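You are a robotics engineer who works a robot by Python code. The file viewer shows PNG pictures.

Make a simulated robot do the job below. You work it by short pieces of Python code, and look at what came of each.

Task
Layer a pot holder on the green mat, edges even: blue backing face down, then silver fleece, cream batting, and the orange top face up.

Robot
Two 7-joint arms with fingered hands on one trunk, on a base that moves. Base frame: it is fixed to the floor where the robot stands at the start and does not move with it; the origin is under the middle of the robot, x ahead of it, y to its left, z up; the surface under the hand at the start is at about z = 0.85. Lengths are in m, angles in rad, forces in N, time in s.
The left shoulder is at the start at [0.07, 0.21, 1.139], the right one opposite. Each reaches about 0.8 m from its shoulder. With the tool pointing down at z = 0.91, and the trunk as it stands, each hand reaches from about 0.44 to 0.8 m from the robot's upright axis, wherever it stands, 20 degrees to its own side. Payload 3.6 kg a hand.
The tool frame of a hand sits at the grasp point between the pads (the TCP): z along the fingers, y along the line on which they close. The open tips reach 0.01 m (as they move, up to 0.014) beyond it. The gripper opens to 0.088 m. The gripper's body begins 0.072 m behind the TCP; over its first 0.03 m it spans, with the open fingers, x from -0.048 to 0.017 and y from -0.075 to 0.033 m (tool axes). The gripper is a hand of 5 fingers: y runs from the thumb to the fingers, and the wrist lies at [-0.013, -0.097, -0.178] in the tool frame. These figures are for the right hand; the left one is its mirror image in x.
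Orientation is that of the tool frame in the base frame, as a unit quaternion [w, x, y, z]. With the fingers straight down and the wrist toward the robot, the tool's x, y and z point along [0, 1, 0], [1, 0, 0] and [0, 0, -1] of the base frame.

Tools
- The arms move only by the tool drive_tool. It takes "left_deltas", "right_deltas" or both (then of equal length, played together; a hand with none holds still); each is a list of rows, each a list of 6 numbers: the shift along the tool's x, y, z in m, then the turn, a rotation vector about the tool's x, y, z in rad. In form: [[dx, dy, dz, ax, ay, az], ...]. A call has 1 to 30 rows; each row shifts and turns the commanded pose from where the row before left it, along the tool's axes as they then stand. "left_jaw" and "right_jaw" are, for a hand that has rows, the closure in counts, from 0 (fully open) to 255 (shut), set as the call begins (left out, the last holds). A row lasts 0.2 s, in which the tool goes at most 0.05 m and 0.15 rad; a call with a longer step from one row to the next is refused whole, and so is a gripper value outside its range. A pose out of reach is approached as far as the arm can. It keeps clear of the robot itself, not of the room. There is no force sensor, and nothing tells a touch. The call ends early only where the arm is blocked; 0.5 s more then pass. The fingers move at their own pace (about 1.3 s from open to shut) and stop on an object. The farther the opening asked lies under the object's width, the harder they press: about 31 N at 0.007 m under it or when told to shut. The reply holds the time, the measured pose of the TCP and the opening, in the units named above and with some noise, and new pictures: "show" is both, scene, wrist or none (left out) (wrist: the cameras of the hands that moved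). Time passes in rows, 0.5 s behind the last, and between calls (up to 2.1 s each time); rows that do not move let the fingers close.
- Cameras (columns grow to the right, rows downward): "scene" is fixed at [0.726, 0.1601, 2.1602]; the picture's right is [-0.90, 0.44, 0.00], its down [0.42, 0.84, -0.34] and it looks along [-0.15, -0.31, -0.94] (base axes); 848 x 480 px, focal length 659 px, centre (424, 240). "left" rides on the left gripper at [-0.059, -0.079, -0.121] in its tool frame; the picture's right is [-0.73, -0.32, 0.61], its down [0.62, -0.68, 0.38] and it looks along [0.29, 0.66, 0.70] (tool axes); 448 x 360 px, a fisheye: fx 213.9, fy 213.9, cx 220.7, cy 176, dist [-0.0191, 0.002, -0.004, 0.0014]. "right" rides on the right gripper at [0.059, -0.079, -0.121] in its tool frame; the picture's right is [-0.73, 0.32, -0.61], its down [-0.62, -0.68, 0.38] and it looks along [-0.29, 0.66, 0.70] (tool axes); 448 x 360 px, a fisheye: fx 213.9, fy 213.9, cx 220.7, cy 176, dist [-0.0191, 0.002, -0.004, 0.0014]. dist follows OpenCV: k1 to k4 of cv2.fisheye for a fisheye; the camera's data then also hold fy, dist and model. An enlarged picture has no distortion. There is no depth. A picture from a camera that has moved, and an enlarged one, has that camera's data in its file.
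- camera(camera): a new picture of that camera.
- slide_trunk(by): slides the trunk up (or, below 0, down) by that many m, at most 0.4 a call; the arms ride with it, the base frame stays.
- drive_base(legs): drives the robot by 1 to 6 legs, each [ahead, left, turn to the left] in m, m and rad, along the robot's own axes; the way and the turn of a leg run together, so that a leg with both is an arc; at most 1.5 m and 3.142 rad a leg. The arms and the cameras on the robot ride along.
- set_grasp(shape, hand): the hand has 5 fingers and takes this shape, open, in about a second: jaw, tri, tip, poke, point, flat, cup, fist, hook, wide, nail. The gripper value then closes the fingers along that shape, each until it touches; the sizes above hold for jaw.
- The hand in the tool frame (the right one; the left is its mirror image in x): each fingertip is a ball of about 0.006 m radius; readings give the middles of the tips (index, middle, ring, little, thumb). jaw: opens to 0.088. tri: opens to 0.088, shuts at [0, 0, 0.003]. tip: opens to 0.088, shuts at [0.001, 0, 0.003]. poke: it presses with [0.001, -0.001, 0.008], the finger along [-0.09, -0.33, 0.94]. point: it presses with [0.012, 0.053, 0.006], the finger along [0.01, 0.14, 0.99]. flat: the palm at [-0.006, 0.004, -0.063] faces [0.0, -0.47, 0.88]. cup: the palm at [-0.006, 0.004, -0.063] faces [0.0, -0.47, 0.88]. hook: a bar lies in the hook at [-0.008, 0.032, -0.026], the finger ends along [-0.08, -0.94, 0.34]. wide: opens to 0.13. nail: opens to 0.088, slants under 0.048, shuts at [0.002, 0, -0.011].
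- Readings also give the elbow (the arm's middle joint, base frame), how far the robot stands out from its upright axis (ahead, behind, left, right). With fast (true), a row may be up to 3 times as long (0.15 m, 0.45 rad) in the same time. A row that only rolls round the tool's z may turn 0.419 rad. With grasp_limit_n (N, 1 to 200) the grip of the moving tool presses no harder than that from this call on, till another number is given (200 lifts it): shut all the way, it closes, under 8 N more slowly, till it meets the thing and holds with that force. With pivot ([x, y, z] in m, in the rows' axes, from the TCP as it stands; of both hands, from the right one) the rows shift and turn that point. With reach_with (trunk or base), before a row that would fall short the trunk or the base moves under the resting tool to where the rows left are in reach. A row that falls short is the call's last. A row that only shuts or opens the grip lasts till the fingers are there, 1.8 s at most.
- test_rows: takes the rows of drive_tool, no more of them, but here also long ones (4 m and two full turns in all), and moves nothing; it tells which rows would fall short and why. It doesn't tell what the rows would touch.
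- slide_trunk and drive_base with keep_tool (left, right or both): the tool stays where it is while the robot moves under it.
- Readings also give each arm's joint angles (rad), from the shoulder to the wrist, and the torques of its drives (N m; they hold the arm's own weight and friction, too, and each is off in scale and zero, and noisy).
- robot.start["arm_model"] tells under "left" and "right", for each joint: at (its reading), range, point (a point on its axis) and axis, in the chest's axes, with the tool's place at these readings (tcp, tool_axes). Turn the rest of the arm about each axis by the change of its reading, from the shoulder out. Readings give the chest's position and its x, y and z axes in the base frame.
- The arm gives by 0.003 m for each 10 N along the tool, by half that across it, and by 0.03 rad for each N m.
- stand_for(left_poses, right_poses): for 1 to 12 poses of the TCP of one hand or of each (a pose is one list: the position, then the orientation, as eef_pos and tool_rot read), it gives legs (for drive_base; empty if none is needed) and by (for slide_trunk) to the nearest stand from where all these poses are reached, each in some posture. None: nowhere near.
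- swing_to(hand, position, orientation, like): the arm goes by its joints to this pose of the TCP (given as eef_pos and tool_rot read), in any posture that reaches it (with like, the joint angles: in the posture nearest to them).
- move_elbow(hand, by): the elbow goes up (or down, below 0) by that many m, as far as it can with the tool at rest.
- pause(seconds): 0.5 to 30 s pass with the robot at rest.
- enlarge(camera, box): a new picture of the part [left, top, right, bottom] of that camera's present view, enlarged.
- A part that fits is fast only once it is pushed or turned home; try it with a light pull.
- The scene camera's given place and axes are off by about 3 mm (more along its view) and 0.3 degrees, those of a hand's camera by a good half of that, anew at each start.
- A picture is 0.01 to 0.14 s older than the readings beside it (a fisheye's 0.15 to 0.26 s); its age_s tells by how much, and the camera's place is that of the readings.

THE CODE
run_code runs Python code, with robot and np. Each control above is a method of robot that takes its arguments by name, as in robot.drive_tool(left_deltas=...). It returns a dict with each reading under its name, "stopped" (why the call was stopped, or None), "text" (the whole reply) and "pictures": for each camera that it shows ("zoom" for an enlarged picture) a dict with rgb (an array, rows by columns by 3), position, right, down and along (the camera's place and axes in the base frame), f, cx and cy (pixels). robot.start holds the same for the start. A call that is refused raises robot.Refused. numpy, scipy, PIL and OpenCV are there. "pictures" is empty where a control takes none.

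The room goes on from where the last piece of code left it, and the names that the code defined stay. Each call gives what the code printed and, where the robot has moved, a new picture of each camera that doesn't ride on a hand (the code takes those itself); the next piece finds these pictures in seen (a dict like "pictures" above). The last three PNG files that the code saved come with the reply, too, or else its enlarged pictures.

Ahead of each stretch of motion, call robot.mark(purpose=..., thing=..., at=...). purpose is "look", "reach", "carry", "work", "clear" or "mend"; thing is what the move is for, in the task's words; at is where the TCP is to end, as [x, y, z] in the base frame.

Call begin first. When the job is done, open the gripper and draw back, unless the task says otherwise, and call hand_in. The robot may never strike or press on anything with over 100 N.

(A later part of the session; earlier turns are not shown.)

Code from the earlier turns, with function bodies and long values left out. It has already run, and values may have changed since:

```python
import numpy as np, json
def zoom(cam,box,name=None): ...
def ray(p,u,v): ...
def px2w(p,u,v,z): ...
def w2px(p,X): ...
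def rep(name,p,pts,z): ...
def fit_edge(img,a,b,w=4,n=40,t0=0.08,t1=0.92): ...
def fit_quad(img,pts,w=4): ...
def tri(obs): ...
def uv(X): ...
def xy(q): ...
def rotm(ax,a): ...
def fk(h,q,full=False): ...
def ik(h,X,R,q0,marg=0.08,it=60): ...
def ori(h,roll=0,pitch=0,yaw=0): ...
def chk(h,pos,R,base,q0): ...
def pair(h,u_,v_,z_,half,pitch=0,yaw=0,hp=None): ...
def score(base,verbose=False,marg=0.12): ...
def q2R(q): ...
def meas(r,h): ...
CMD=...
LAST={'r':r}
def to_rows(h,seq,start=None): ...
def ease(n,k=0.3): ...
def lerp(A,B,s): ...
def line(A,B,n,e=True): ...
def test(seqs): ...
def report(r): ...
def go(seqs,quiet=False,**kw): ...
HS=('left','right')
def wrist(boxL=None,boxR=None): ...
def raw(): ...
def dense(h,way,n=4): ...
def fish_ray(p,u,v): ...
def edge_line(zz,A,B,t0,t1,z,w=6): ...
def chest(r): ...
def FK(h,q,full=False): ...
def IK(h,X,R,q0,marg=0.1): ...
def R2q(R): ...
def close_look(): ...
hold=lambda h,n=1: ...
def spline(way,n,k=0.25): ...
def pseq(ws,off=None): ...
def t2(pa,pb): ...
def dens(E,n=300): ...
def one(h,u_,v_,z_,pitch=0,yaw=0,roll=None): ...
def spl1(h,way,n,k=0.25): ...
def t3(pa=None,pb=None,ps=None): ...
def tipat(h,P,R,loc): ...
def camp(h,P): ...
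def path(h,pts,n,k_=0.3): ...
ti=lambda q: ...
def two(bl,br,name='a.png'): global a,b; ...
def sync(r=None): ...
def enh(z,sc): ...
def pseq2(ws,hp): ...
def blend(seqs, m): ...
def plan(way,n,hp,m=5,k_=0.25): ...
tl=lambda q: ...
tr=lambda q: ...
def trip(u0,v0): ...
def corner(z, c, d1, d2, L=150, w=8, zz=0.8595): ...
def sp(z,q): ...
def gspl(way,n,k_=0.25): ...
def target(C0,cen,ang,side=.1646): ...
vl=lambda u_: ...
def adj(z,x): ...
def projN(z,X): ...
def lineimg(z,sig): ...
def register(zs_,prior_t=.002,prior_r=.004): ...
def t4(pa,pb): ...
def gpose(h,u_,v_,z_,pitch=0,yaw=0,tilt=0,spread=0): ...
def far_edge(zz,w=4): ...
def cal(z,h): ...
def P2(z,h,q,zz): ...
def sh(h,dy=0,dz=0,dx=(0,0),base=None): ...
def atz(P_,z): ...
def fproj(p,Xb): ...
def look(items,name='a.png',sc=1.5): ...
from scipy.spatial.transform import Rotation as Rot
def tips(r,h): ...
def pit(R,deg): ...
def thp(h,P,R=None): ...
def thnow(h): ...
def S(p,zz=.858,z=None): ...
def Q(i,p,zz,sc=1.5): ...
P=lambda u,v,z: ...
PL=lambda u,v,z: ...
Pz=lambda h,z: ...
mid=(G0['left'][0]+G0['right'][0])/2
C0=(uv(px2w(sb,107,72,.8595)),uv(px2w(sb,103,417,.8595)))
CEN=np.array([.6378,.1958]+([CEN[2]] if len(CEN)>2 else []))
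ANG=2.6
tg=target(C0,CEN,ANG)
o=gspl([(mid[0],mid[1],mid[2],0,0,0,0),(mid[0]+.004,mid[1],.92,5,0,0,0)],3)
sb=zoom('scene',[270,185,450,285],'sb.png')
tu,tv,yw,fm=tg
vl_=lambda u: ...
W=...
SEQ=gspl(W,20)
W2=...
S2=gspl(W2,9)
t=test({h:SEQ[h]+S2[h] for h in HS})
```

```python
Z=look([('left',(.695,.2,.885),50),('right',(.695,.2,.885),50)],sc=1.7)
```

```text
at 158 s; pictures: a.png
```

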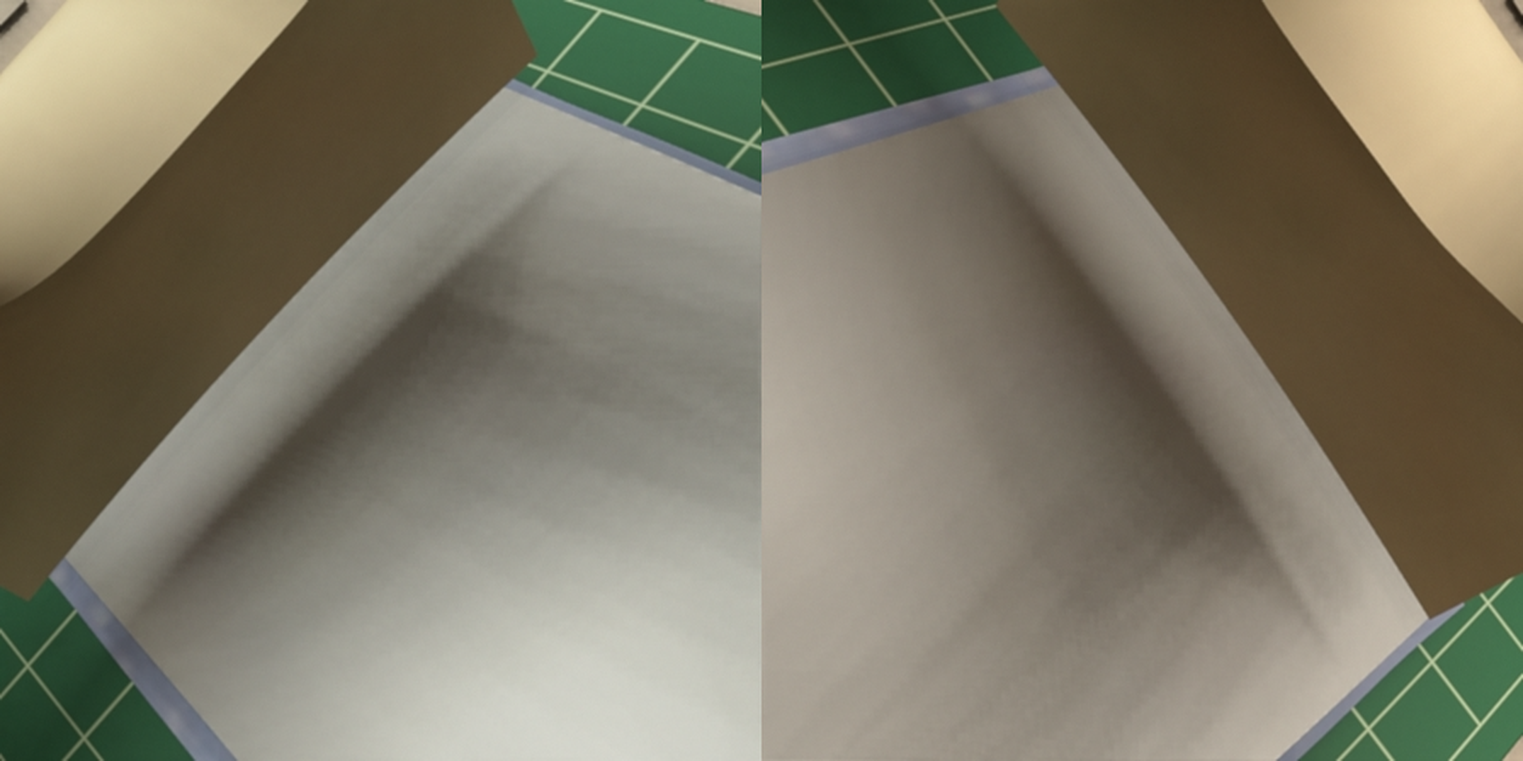

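```python
def rayz(p,px,py):
    d=np.array(p['along'])+np.array(p['right'])*(px-p['cx'])/p['f']+np.array(p['down'])*(py-p['cy'])/p['f']
    return np.array(p['position'],float),d/np.linalg.norm(d)
def T3(obs,sc=1.7):
    A=np.zeros((3,3));b_=np.zeros(3);rs=[]
    for i,p in obs:
        o,d=rayz(Z[i],p[0]/sc-448*(i%2),p[1]/sc-448*(i//2)); M=np.eye(3)-np.outer(d,d);A+=M;b_+=M@o;rs.append((o,M))
    X=np.linalg.solve(A,b_)
    return np.round(uv(X),4),[round(float(np.linalg.norm(M@(X-o)))*1000,1) for o,M in rs]
print('BR',T3([(0,(537,56)),(1,(1431,619))]))
print('BL',T3([(0,(29,601)),(1,(997,8))]))
print('silver right edge',Q(0,(512,90),.858,1.7),Q(0,(761,197),.858,1.7),Q(1,(1425,622),.858,1.7),Q(1,(1277,760),.858,1.7))
print('silver left edge',Q(0,(66,560),.858,1.7),Q(0,(237,760),.858,1.7),Q(1,(1055,85),.858,1.7),Q(1,(762,175),.858,1.7))
```

```text
BR (array([0.7007, 0.1201, 0.8851]), [0.4, 0.4])
BL (array([0.689 , 0.2907, 0.8856]), [0.5, 0.5])
silver right edge [0.712  0.1196 0.858 ] [0.6616 0.117  0.858 ] [0.7116 0.1169 0.858 ] [0.6699 0.1146 0.858 ]
silver left edge [0.7024 0.2837 0.858 ] [0.6483 0.28   0.858 ] [0.7028 0.2814 0.858 ] [0.6442 0.2772 0.858 ]
at 158 s; pictures: none, as the robot has not moved
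```

```python
CEN=(.6365,.1954); ANG=2.6
tg=target(C0,CEN,ANG); tu,tv,yw,fm=tg; print(tg)
yw2=yw-.6; zs=.8605; u0=.7175
W2=[W[-1],(.708,vl_(.708)-.003,1.018,10,yw2,0,0),(u0,vl_(u0)-.004,1.000,10,yw2,0,0),(u0-.03,vl_(u0-.03)-.0035,zs+.121,10,yw2,0,0),(u0-.06,vl_(u0-.06)-.0025,zs+.097,9,yw2,0,0),(u0-.09,vl_(u0-.09)-.001,zs+.064,8,yw2,0,0),(tu+.008,tv,.895,7,yw2,0,0),(tu+.003,tv,.879,6,yw2,0,0)]
S2=gspl(W2,22)
print(np.round([(S2['left'][i][0]+S2['right'][i][0])/2 for i in range(22)],4))
```

```text
(np.float64(0.6001215289072849), np.float64(0.19562255779858237), np.float64(1.8970184779006076), array([0.7187, 0.1991, 0.    ]))
[[0.6948 0.1996 1.027 ]
 [0.6993 0.1988 1.0248]
 [0.705  0.1979 1.0208]
 [0.711  0.1973 1.0143]
 [0.7169 0.1971 1.0033]
 [0.7149 0.1967 0.9953]
 [0.7039 0.1964 0.9893]
 [0.6909 0.1961 0.9835]
 [0.681  0.196  0.9769]
 [0.6718 0.1958 0.9698]
 [0.6629 0.1957 0.9624]
 [0.6544 0.1957 0.9546]
 [0.6462 0.1958 0.9463]
 [0.6383 0.1958 0.9377]
 [0.6308 0.1959 0.9287]
 [0.6237 0.1958 0.9196]
 [0.6167 0.1957 0.9101]
 [0.6108 0.1956 0.9007]
 [0.6072 0.1956 0.8927]
 [0.605  0.1956 0.8863]
 [0.6037 0.1956 0.8817]
 [0.6031 0.1956 0.879 ]]
at 158 s; pictures: none, as the robot has not moved
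```

```python
t=test(S2)
if 'every row' in t['text']:
    robot.mark(purpose='carry',thing='cream batting',at=list(map(float,xy(S2['left'][-1][0]))))
    go(S2)
    s=zoom('scene',[335,290,455,410],'s.png')
    Z=look([('right',(.60,.255,.868),45),('left',(.64,.2,.862),110),('left',(.60,.135,.868),45),('right',(.64,.2,.862),110)])
```

```text
every row is in reach
left fingertips at the last pose, as now bent (base frame): [[0.649, -0.019, 0.877], [0.66, -0.006, 0.876], [0.658, 0.014, 0.933], [0.663, 0.023, 0.936], [0.647, -0.006, 0.875]]
right fingertips at the last pose, as now bent (base frame): [[0.609, -0.109, 0.878], [0.614, -0.125, 0.877], [0.6, -0.14, 0.934], [0.599, -0.15, 0.938], [0.601, -0.118, 0.876]]
left pos [0.6003 0.2527 0.8809] err mm [-1.4 -0.4  1.3] rot err [-0.05 -0.12  0.2 ] open 0.0
    index [0.6016 0.2429 0.8786] thumb [0.5926 0.2539 0.8771] loc [-0.0093  0.0029  0.0029] [-0.0003 -0.0082  0.003 ]
    q [1.7, 1.34, -2.049, 2.183, 0.737, -0.731, 1.045] tq [9.48, -1.0, 5.69, -0.62, -0.18, 0.12, 0.1] el [0.29 0.49 1.14]
right pos [0.6043 0.1369 0.8797] err mm [-0.2 -1.2  1.3] rot err [ 0.3  -0.28  0.02] open 0.0
    index [0.6008 0.1448 0.8776] thumb [0.598  0.1328 0.8754] loc [0.0085 0.     0.0024] [-0.0012 -0.0078  0.0035]
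    q [1.459, 0.054, -1.751, 1.67, 0.693, -1.164, 1.426] tq [17.31, 0.93, 6.45, 0.0, -0.45, -0.22, -0.08] el [ 0.5  -0.22  1.1 ]
stopped None chest [ 0.1241 -0.0172  1.1403] t 163.3
at 163 s; pictures: scene, s.png, a.png
```

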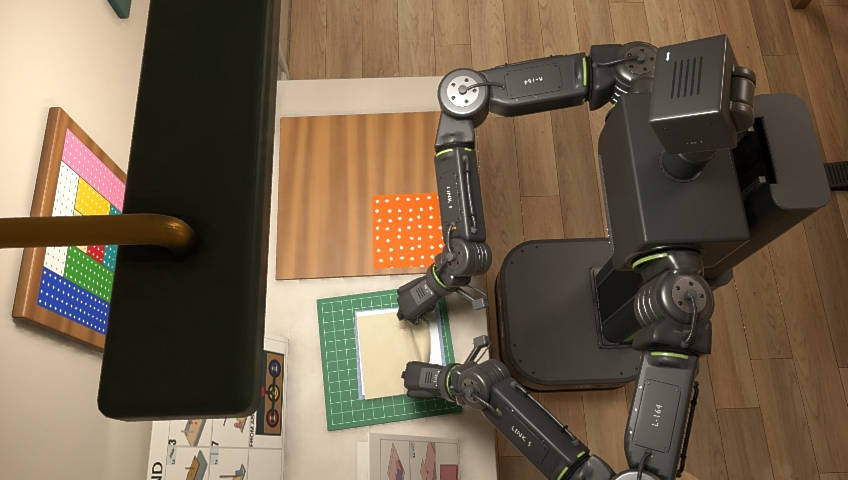

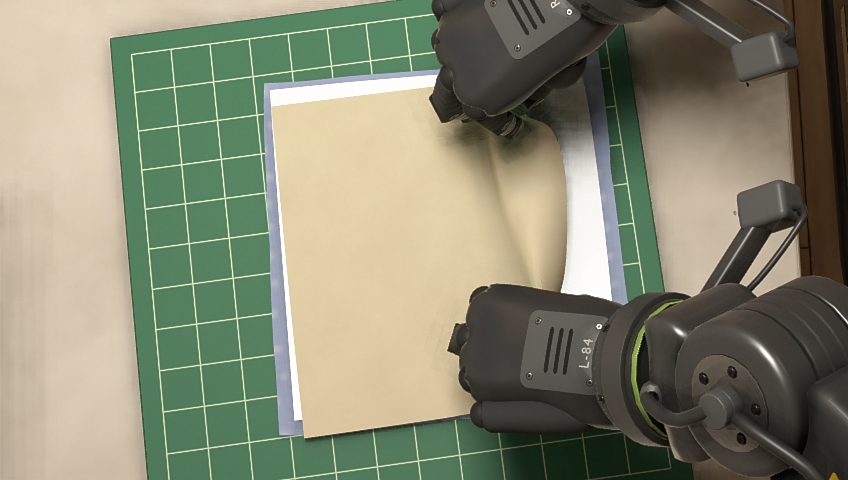

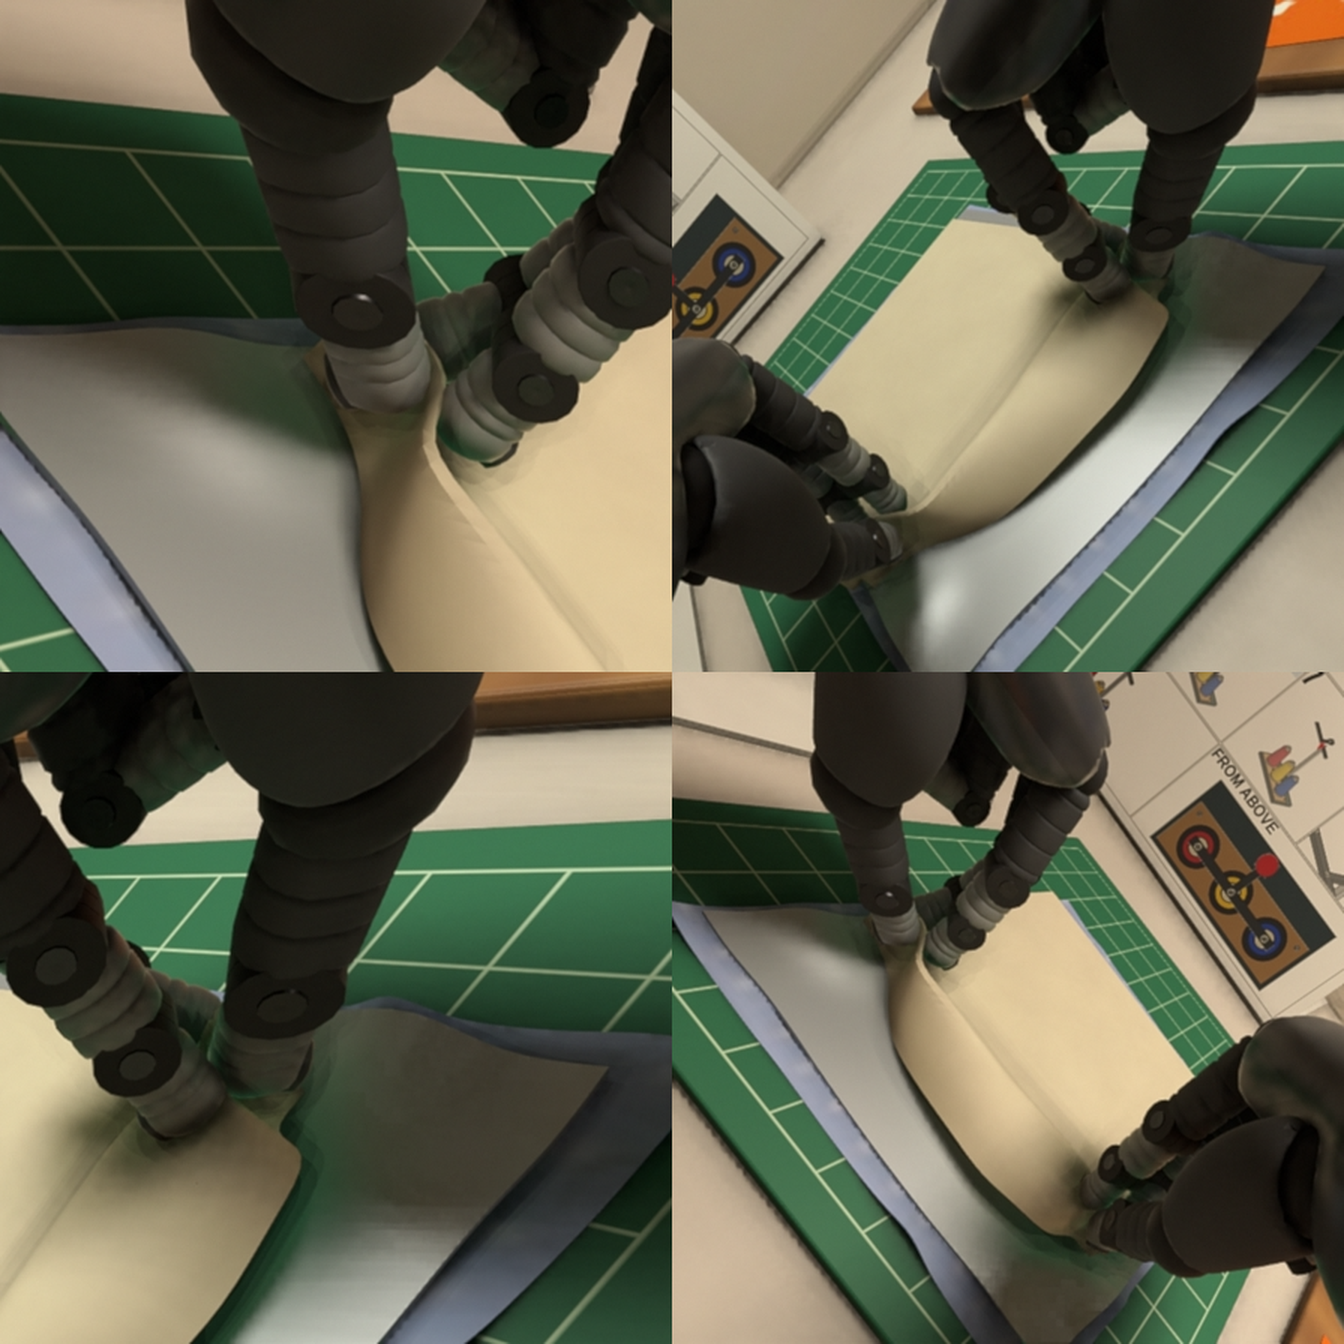

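```python
for nm,p,zz in [('cFR',(272,106),.8605),('cFL',(305,438),.8605),('c r',(432,88),.8605),('c l',(470,414),.8605),('sFR',(270,90),.858),('sFL',(293,420),.858)]: print(nm,S(p,zz))
r=LAST['r']
for h in HS: print(h,np.round(tips(r,h)[[0,1,4]],4))
```

```text
cFR [0.7212 0.1256 0.8605]
cFL [0.707  0.2897 0.8605]
c r [0.6405 0.1199 0.8605]
c l [0.6271 0.2819 0.8605]
sFR [0.7223 0.1167 0.858 ]
sFL [0.7128 0.2806 0.858 ]
left [[0.6016 0.2429 0.8786]
 [0.605  0.2583 0.8778]
 [0.5926 0.2539 0.8771]]
right [[0.6008 0.1448 0.8776]
 [0.6125 0.1319 0.8762]
 [0.598  0.1328 0.8754]]
at 163 s; pictures: none, as the robot has not moved
```

```python
SEQ={}
for h,d in (('left',(.0061,-.0043,-.0062)),('right',(.0017,-.0045,-.0045))):
    A=CMD[h]; Rn=Rot.from_rotvec([0,0,np.radians(-2.2)]).as_matrix()@A[1]
    M=(A[0]+[0,0,d[2]*.7],A[1]); B=(A[0]+d,Rn)
    SEQ[h]=[M]+line(M,B,5)
robot.mark(purpose='carry',thing='cream batting',at=list(map(float,xy(SEQ['left'][-1][0]))))
go(SEQ)
s=zoom('scene',[335,290,455,410],'s.png')
Z=look([('right',(.60,.255,.868),45),('left',(.64,.2,.862),110),('left',(.60,.135,.868),45),('right',(.64,.2,.862),110)])
```

```text
left pos [0.6074 0.2489 0.8735] err mm [-0.4  0.1  0.1] rot err [-0.07  0.37 -0.08] open 0.0
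    index [0.6073 0.2389 0.8709] thumb [0.5997 0.2504 0.8697] loc [-0.0096  0.0021  0.0031] [-0.0003 -0.0082  0.003 ]
    q [1.689, 1.309, -2.053, 2.14, 0.775, -0.686, 0.993] tq [9.71, -0.41, 5.2, -1.39, -0.21, 0.07, 0.0] el [0.3  0.48 1.14]
right pos [0.6041 0.1331 0.8752] err mm [-2.1 -0.6  1.3] rot err [ 0.19 -0.03  0.19] open 0.0
    index [0.6009 0.1413 0.8722] thumb [0.5977 0.1291 0.8709] loc [0.0088 0.     0.0033] [-0.0012 -0.0078  0.0035]
    q [1.449, 0.056, -1.751, 1.672, 0.679, -1.189, 1.456] tq [17.31, 1.09, 6.22, 0.1, -0.39, -0.43, -0.05] el [ 0.5  -0.22  1.1 ]
stopped None chest [ 0.124  -0.0173  1.1403] t 164.8
at 165 s; pictures: scene, s.png, a.png
```

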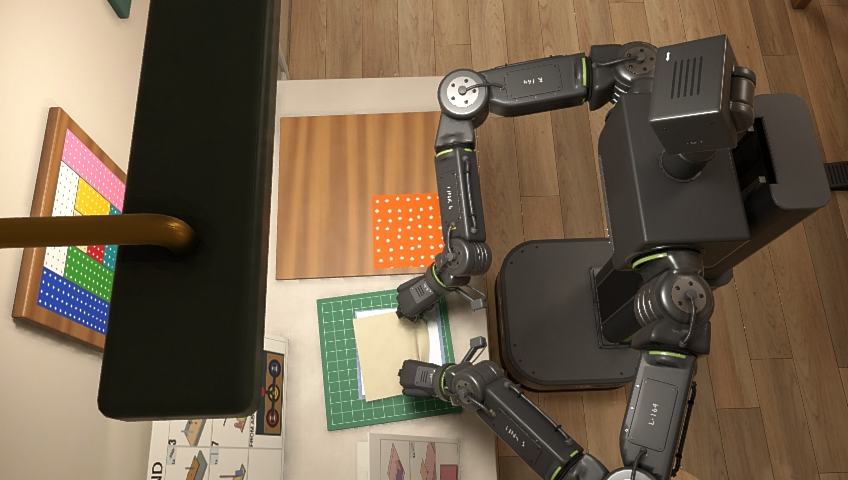

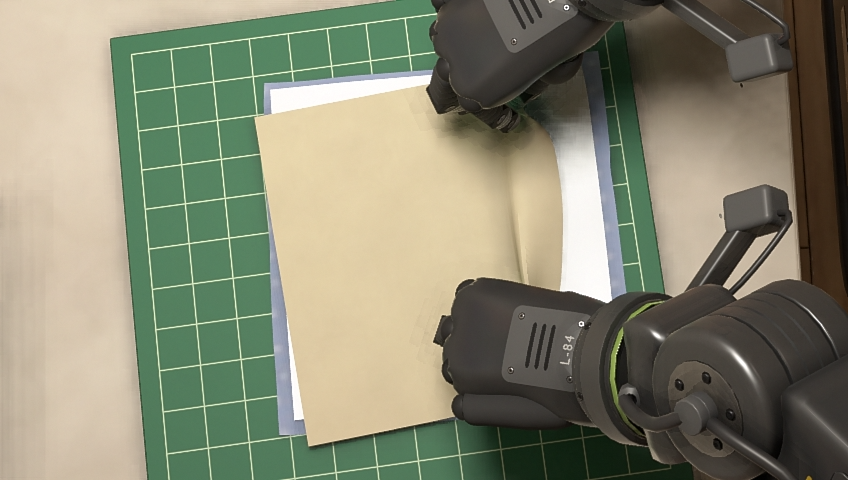

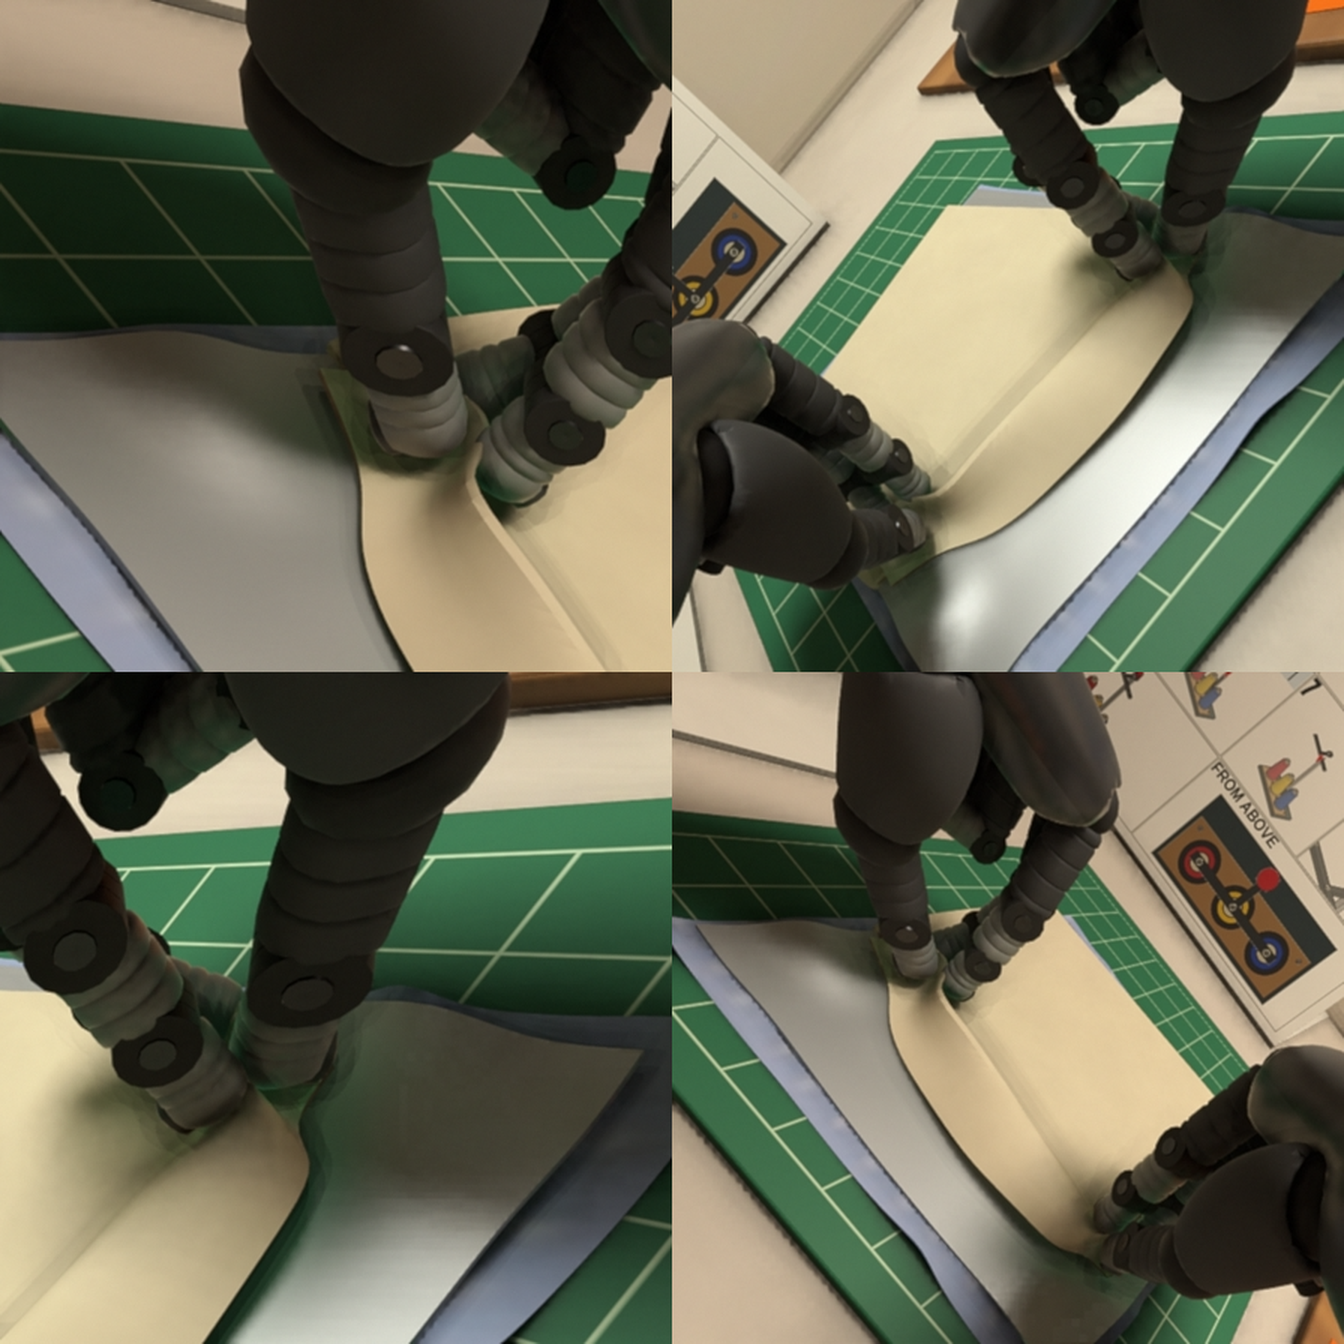

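```python
for nm,p,zz in [('cFR',(255,117),.8605),('cFL',(309,446),.8605),('c r',(427,85),.8605),('c l',(455,419),.8605),('sFR',(270,90),.858),('sFL',(293,420),.858)]: print(nm,S(p,zz))
Z=look([('right',(.655,.275,.865),40),('left',(.62,.26,.865),50),('left',(.65,.135,.865),45),('right',(.62,.135,.865),55)])
```

```text
cFR [0.7298 0.1308 0.8605]
cFL [0.7051 0.2935 0.8605]
c r [0.643  0.1182 0.8605]
c l [0.6344 0.2839 0.8605]
sFR [0.7223 0.1167 0.858 ]
sFL [0.7128 0.2806 0.858 ]
at 165 s; pictures: a.png
```

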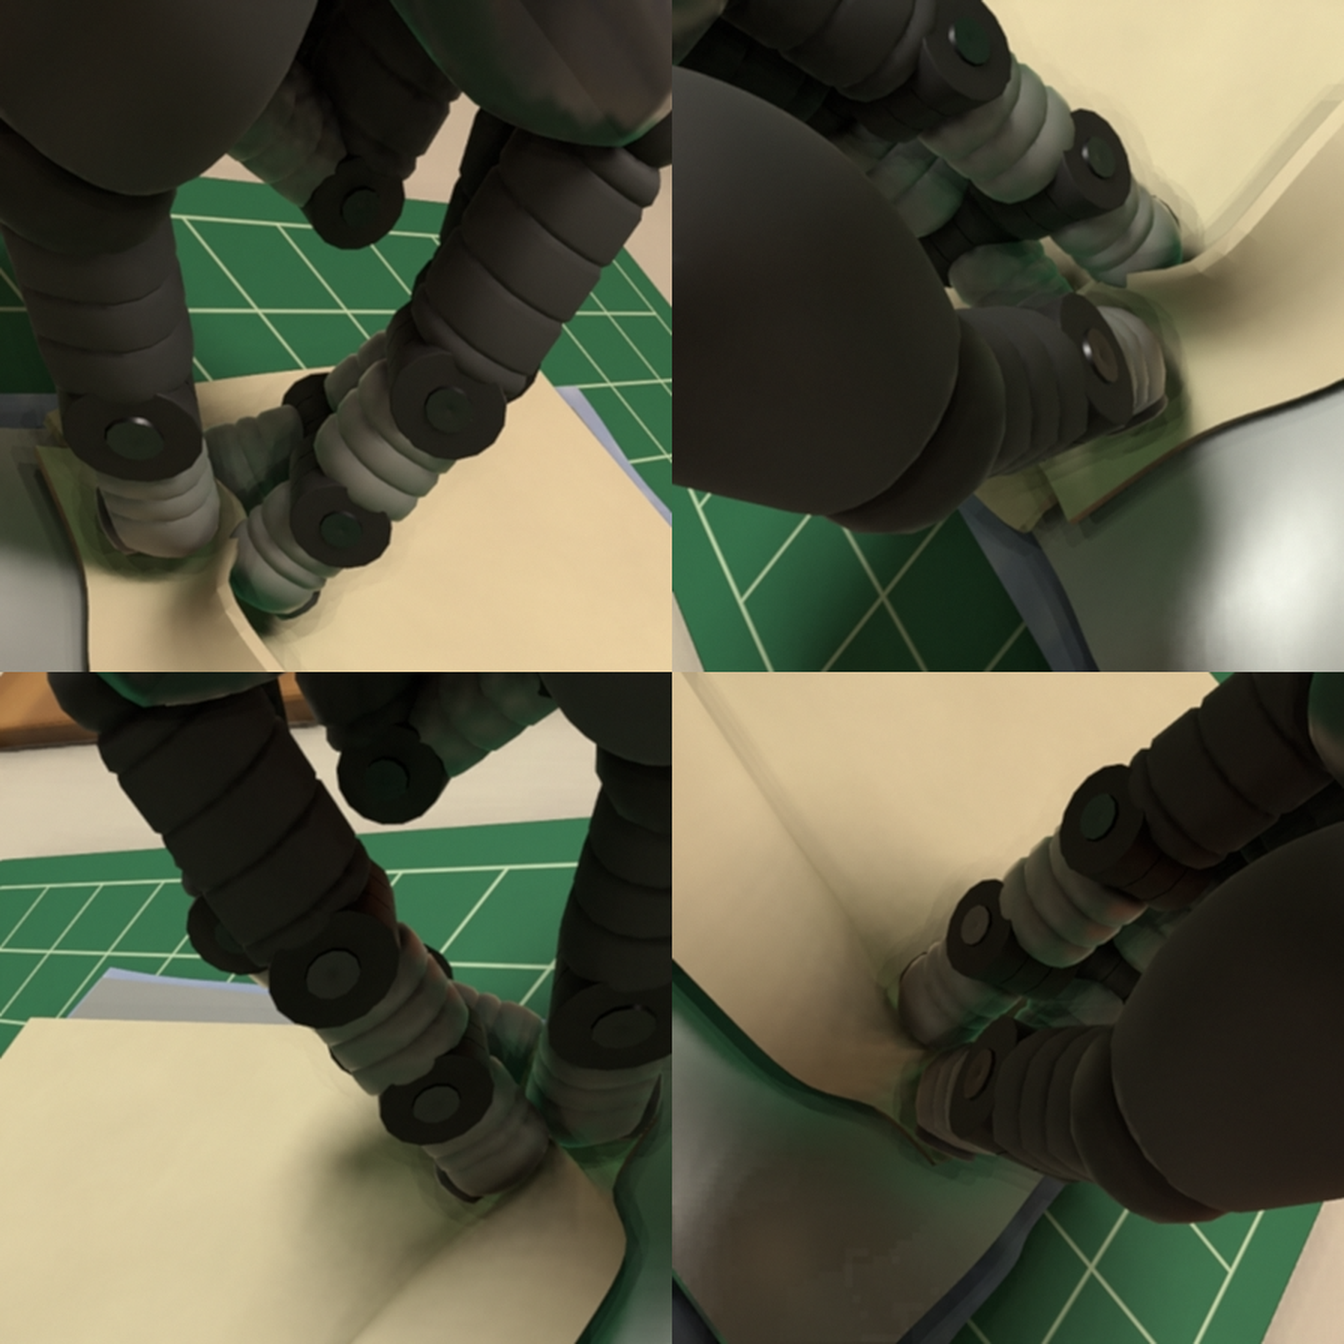

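```python
cm=(CMD['left'][0]+CMD['right'][0])/2; print(cm)
vc=lambda u: .1991+(u-.7187)*.0454-.003
Y=-1.0
W3=[(cm[0],cm[1],cm[2],6,-.9,0,0),(.606,vc(.606),.897,7,Y,0,0),(.630,vc(.63),.938,9,Y,0,0),(.668,vc(.668),.982,10,Y,0,0),(.705,vc(.705),1.012,10,Y,0,0),(.725,vc(.725),1.016,10,Y,0,0)]
Sa=gspl(W3,13)
for h in HS:
    d=CMD[h][0]-gpose(h,*W3[0])[0]; print(h,d)
    Sa[h]=[(X+d*max(0,1-(i+1)/4),R) for i,(X,R) in enumerate(Sa[h])]
W4=[W3[-1],(.7275,vc(.7275),1.008,10,Y,0,0),(.7265,vc(.7265),.999,10,Y,0,0),(.697,vc(.697),zs+.121,10,Y,0,0),(.667,vc(.667),zs+.097,9,Y,0,0),(.637,vc(.637),zs+.064,8,Y,0,0),(.621,vc(.621),.898,7,Y,0,0)]
Sb=gspl(W4,16)
SEQ={h:Sa[h]+[Sa[h][-1]]+Sb[h] for h in HS}
print(np.round([(SEQ['left'][i][0]+SEQ['right'][i][0])/2 for i in range(30)],4))
t=test(SEQ)
```

```text
[0.607  0.1912 0.8737]
left [-0.      0.0001 -0.0009]
right [ 0.     -0.0001  0.0009]
[[0.6065 0.1911 0.8793]
 [0.606  0.191  0.8904]
 [0.6077 0.1911 0.9058]
 [0.6171 0.1915 0.9216]
 [0.629  0.192  0.9367]
 [0.64   0.1925 0.9514]
 [0.6521 0.1931 0.9656]
 [0.665  0.1937 0.9791]
 [0.6786 0.1943 0.9927]
 [0.6931 0.1949 1.0057]
 [0.7078 0.1956 1.0129]
 [0.7191 0.1961 1.0154]
 [0.725  0.1964 1.016 ]
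 [0.725  0.1964 1.016 ]
 [0.7265 0.1965 1.0127]
 [0.7274 0.1965 1.006 ]
 [0.7257 0.1964 0.9971]
 [0.7162 0.196  0.9903]
 [0.7025 0.1954 0.9846]
 [0.6915 0.1949 0.9776]
 [0.6815 0.1944 0.97  ]
 [0.6719 0.194  0.9619]
 [0.6627 0.1936 0.9534]
 [0.6538 0.1932 0.9445]
 [0.6453 0.1928 0.935 ]
 [0.6375 0.1924 0.9252]
 [0.6307 0.1921 0.9152]
 [0.6257 0.1919 0.9069]
 [0.6226 0.1917 0.9011]
 [0.621  0.1917 0.898 ]]
every row is in reach
left fingertips at the last pose, as now bent (base frame): [[0.666, -0.03, 0.895], [0.677, -0.018, 0.895], [0.675, 0.002, 0.952], [0.68, 0.011, 0.955], [0.664, -0.017, 0.894]]
right fingertips at the last pose, as now bent (base frame): [[0.622, -0.118, 0.897], [0.627, -0.135, 0.896], [0.611, -0.149, 0.953], [0.609, -0.159, 0.957], [0.614, -0.128, 0.895]]
at 165 s; pictures: scene
```

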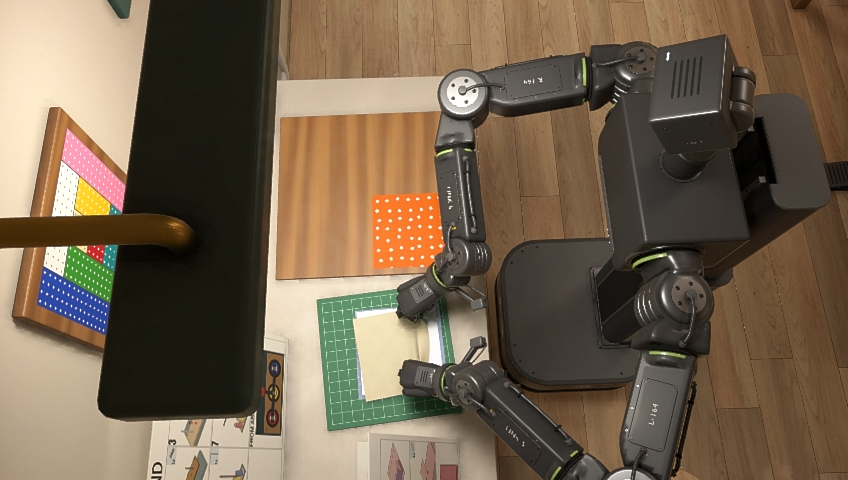

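```python
robot.mark(purpose='mend',thing='cream batting',at=list(map(float,xy(Sa['left'][-1][0]))))
go(Sa)
s=zoom('scene',[335,290,455,410],'s.png')
Z=look([('left',(.725,.2,.885),55),('right',(.725,.2,.885),55)],sc=1.7)
```

```text
left pos [0.7259 0.2539 1.0166] err mm [ 0. -0. -0.] rot err [0.   0.3  0.12] open 0.0
    index [0.726  0.2439 1.014 ] thumb [0.7185 0.2554 1.0123] loc [-0.0096  0.0021  0.0031] [-0.0003 -0.0082  0.003 ]
    q [1.955, 1.072, -1.944, 1.751, 1.342, -0.771, 0.579] tq [15.45, -3.39, 7.42, -2.57, -0.4, 0.46, 0.1] el [0.35 0.45 1.19]
right pos [0.7225 0.1369 1.0172] err mm [-1.6 -2.   1.8] rot err [ 0.38  0.12 -0.22] open 0.0
    index [0.7201 0.144  1.0141] thumb [0.7164 0.133  1.0125] loc [0.0075 0.0001 0.0032] [-0.0012 -0.0078  0.0035]
    q [1.674, -0.016, -1.576, 1.253, 1.004, -1.096, 1.026] tq [18.65, 2.69, 5.82, -0.49, -0.6, -0.05, 0.01] el [ 0.5  -0.2   1.17]
stopped None chest [ 0.125  -0.0164  1.1381] t 167.9
at 169 s; pictures: scene, s.png, a.png
```

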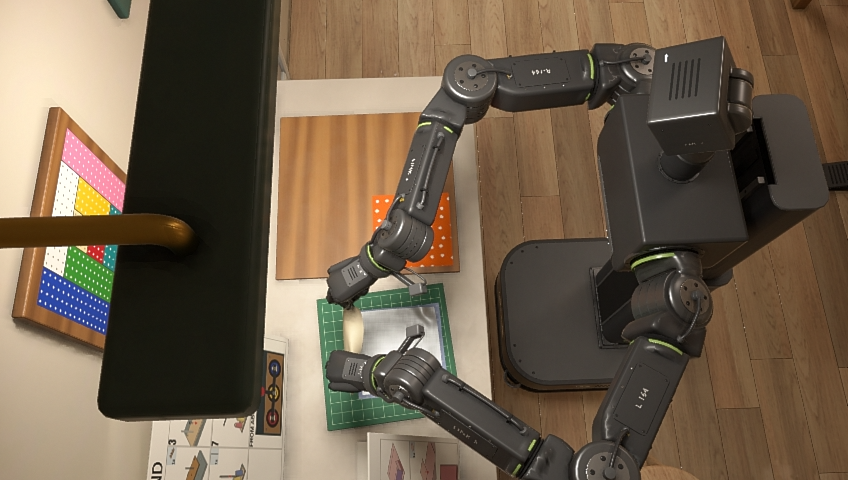

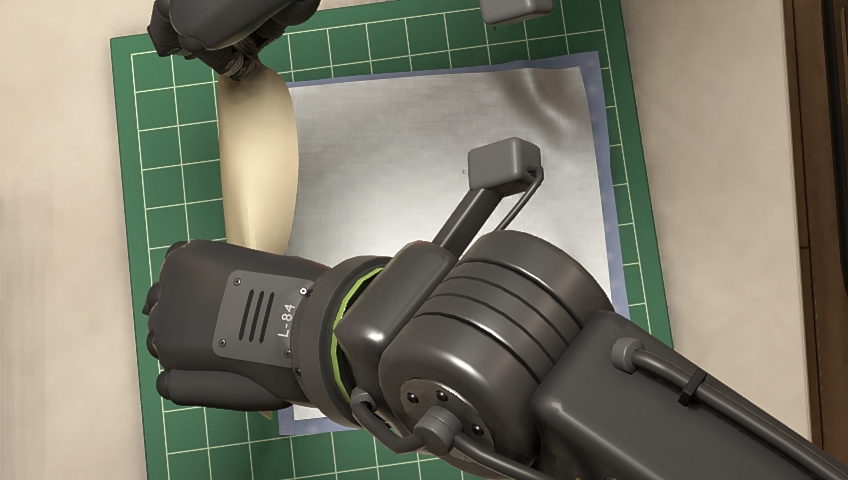

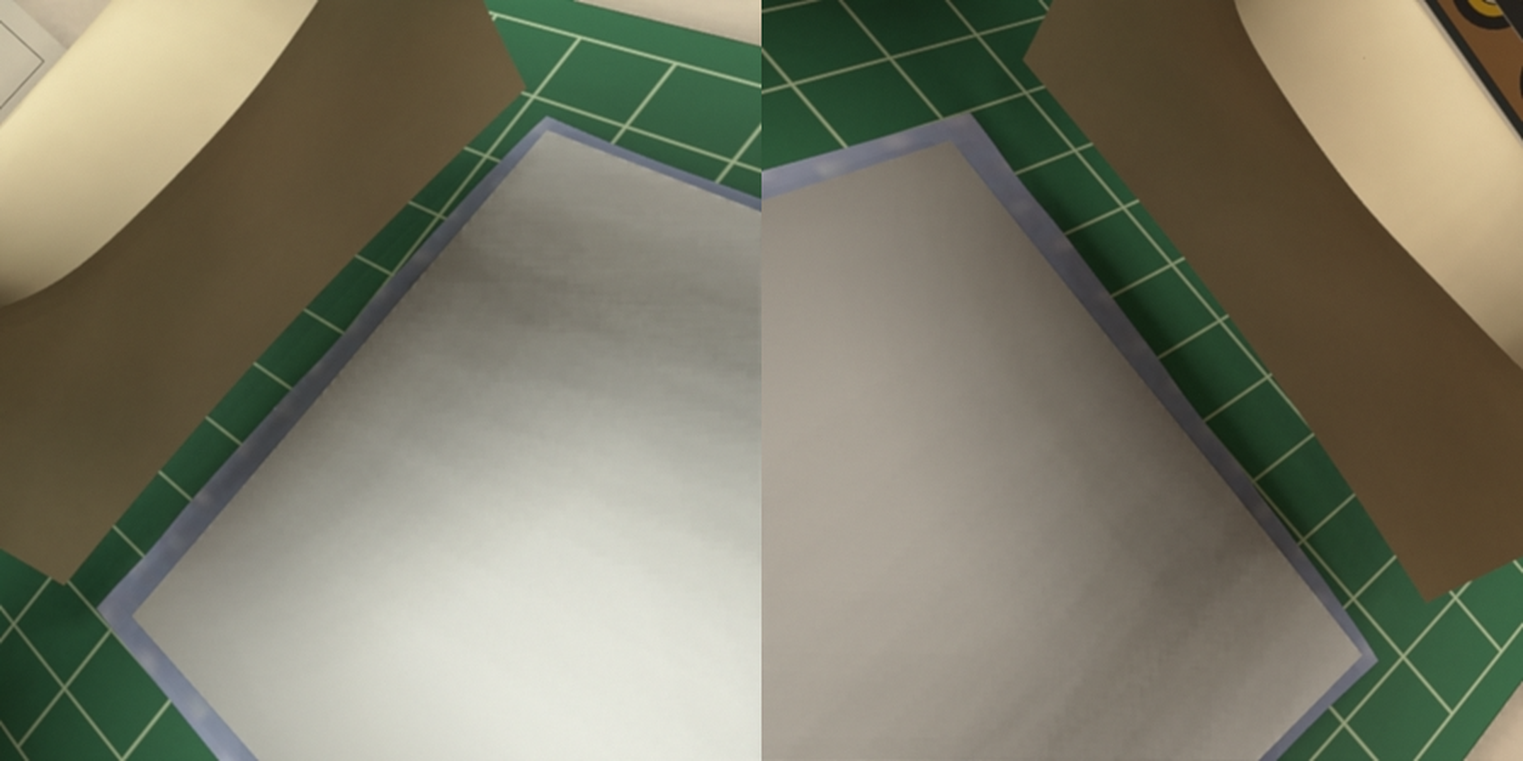

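```python
print('BR',T3([(0,(526,89)),(1,(1427,602))]))
print('BL',T3([(0,(65,584)),(1,(1023,61))]))
print('sFR',T3([(0,(548,130)),(1,(1362,657))]))
print('sFL',T3([(0,(132,615)),(1,(952,141))]))
print('bFR',T3([(0,(546,117)),(1,(1378,660))]))
print('bFL',T3([(0,(97,609)),(1,(971,113))]))
```

```text
BR (array([0.726 , 0.1203, 0.8803]), [2.8, 2.8])
BL (array([0.7225, 0.2875, 0.8778]), [2.1, 2.1])
sFR (array([0.7255, 0.1154, 0.8457]), [1.2, 1.2])
sFL (array([0.7139, 0.2855, 0.8486]), [1.1, 1.1])
bFR (array([0.7288, 0.1118, 0.8442]), [1.1, 1.1])
bFL (array([0.7217, 0.2927, 0.847 ]), [0.9, 0.9])
at 169 s; pictures: none, as the robot has not moved
```

```python
W4=[W3[-1],(.7275,vc(.7275)-.002,1.003,10,Y,0,0),(.726,vc(.726)-.003,.989,10,Y,0,0),(.697,vc(.697)-.0025,zs+.113,10,Y,0,0),(.667,vc(.667)-.002,zs+.091,9,Y,0,0),(.637,vc(.637)-.001,zs+.060,8,Y,0,0),(.621,vc(.621)-.0005,.897,7,Y,0,0)]
Sb=gspl(W4,17)
robot.mark(purpose='carry',thing='cream batting',at=list(map(float,xy(Sb['left'][-1][0]))))
go(Sb)
s=zoom('scene',[335,290,455,410],'s.png')
Z=look([('right',(.63,.265,.875),50),('left',(.66,.2,.862),110),('left',(.63,.125,.875),50),('right',(.66,.2,.862),110)])
```

```text
left pos [0.6222 0.2499 0.899 ] err mm [0.3 1.3 1.4] rot err [-0.1   0.06 -0.06] open 0.0
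    index [0.6222 0.2399 0.8964] thumb [0.6146 0.2514 0.8951] loc [-0.0096  0.0021  0.0031] [-0.0003 -0.0082  0.003 ]
    q [1.782, 1.297, -2.066, 2.128, 0.857, -0.703, 0.946] tq [11.5, -0.93, 6.51, -1.28, -0.26, 0.25, 0.02] el [0.3  0.48 1.15]
right pos [0.6207 0.1324 0.8986] err mm [ 0.6 -1.3  2.2] rot err [ 0.56 -0.38 -0.22] open 0.0
    index [0.6182 0.1395 0.8956] thumb [0.6144 0.1285 0.8941] loc [0.0075 0.0001 0.0032] [-0.0012 -0.0078  0.0035]
    q [1.497, 0.059, -1.728, 1.658, 0.716, -1.192, 1.429] tq [16.48, -0.23, 6.31, 0.01, -0.55, -0.24, 0.02] el [ 0.5  -0.22  1.11]
stopped None chest [ 0.1235 -0.0166  1.1387] t 172.6
at 173 s; pictures: scene, s.png, a.png
```

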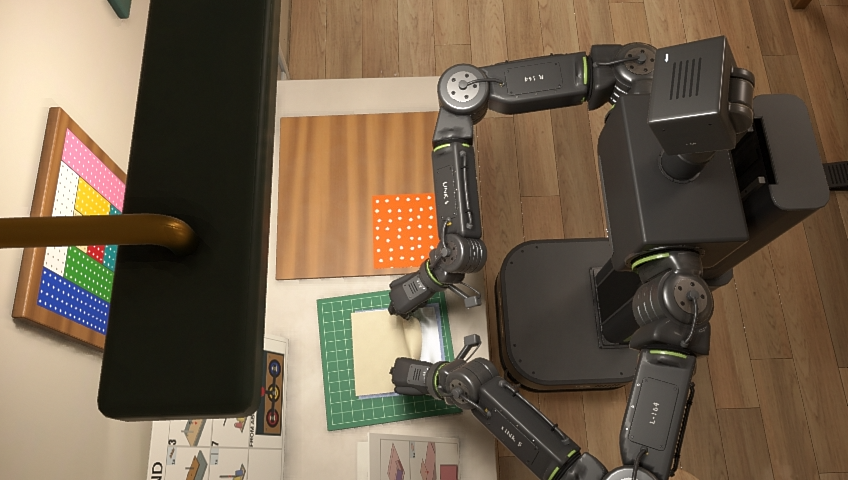

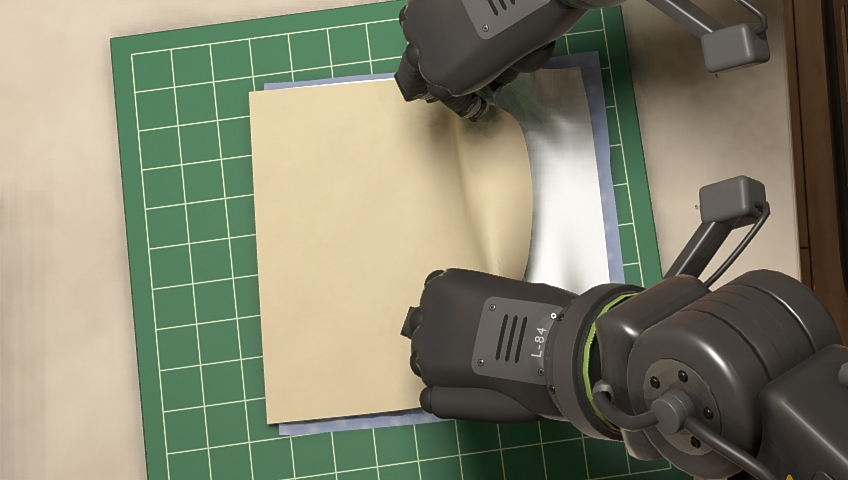

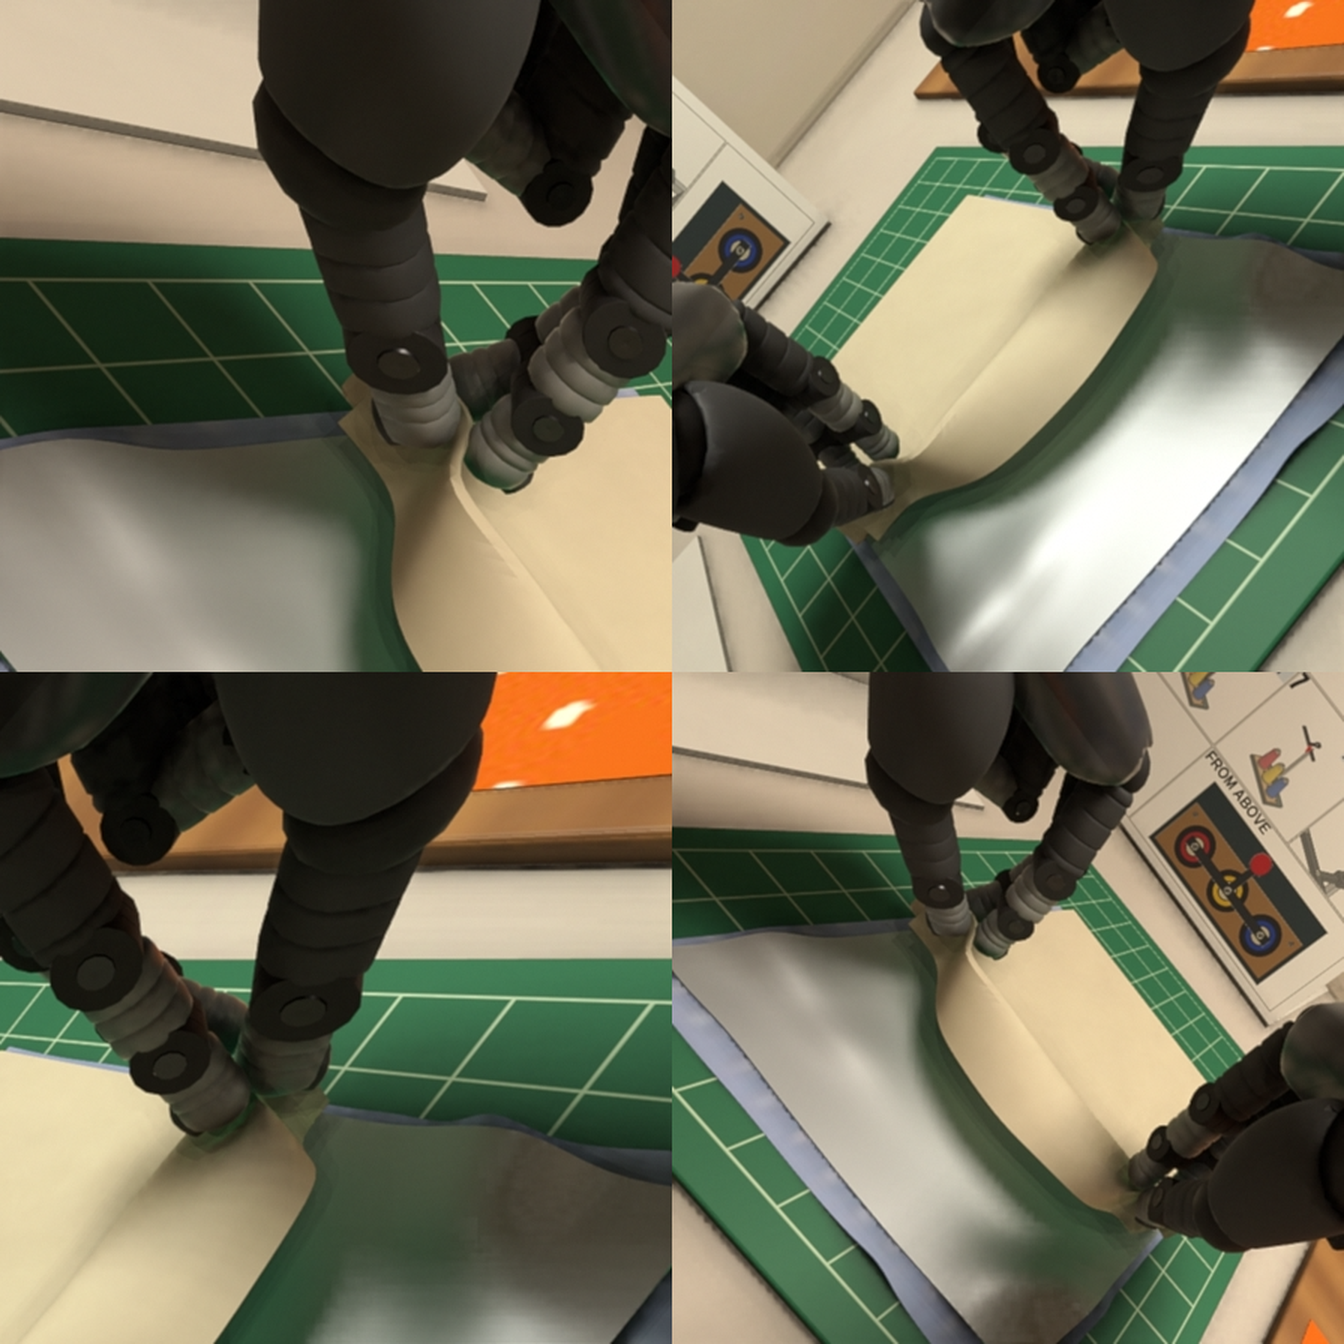

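```python
print(S((249,92),.859),S((267,424),.859))
W5=[W4[-1],(.613,vc(.613)-.0012,.890,6.5,Y+.1,0,0),(.6065,vc(.6065)-.0015,.8845,6,Y+.2,0,0)]
Sc=gspl(W5,6)
robot.mark(purpose='carry',thing='cream batting',at=list(map(float,xy(Sc['left'][-1][0]))))
go(Sc)
s=zoom('scene',[335,290,455,410],'s.png')
```

```text
[0.7328 0.1175 0.859 ] [0.7253 0.282  0.859 ]
left pos [0.6065 0.2486 0.8854] err mm [-0.7  1.6  0.3] rot err [-0.13  0.12 -0.18] open 0.0
    index [0.6065 0.2386 0.8828] thumb [0.5988 0.2501 0.8816] loc [-0.0096  0.0021  0.0031] [-0.0003 -0.0082  0.003 ]
    q [1.751, 1.318, -2.073, 2.161, 0.813, -0.707, 0.974] tq [10.71, -0.43, 6.35, -0.86, -0.25, 0.28, 0.03] el [0.29 0.48 1.14]
right pos [0.6058 0.1314 0.8858] err mm [ 0.1 -0.6  1.9] rot err [ 0.37 -0.22  0.01] open 0.0
    index [0.6032 0.1385 0.8829] thumb [0.5995 0.1275 0.8815] loc [0.0075 0.0001 0.0032] [-0.0012 -0.0078  0.0035]
    q [1.471, 0.063, -1.738, 1.688, 0.7, -1.199, 1.45] tq [16.31, -0.13, 6.33, 0.21, -0.55, -0.26, 0.01] el [ 0.5  -0.22  1.1 ]
stopped None chest [ 0.1234 -0.0164  1.1387] t 174.1
at 174 s; pictures: scene, s.png
```

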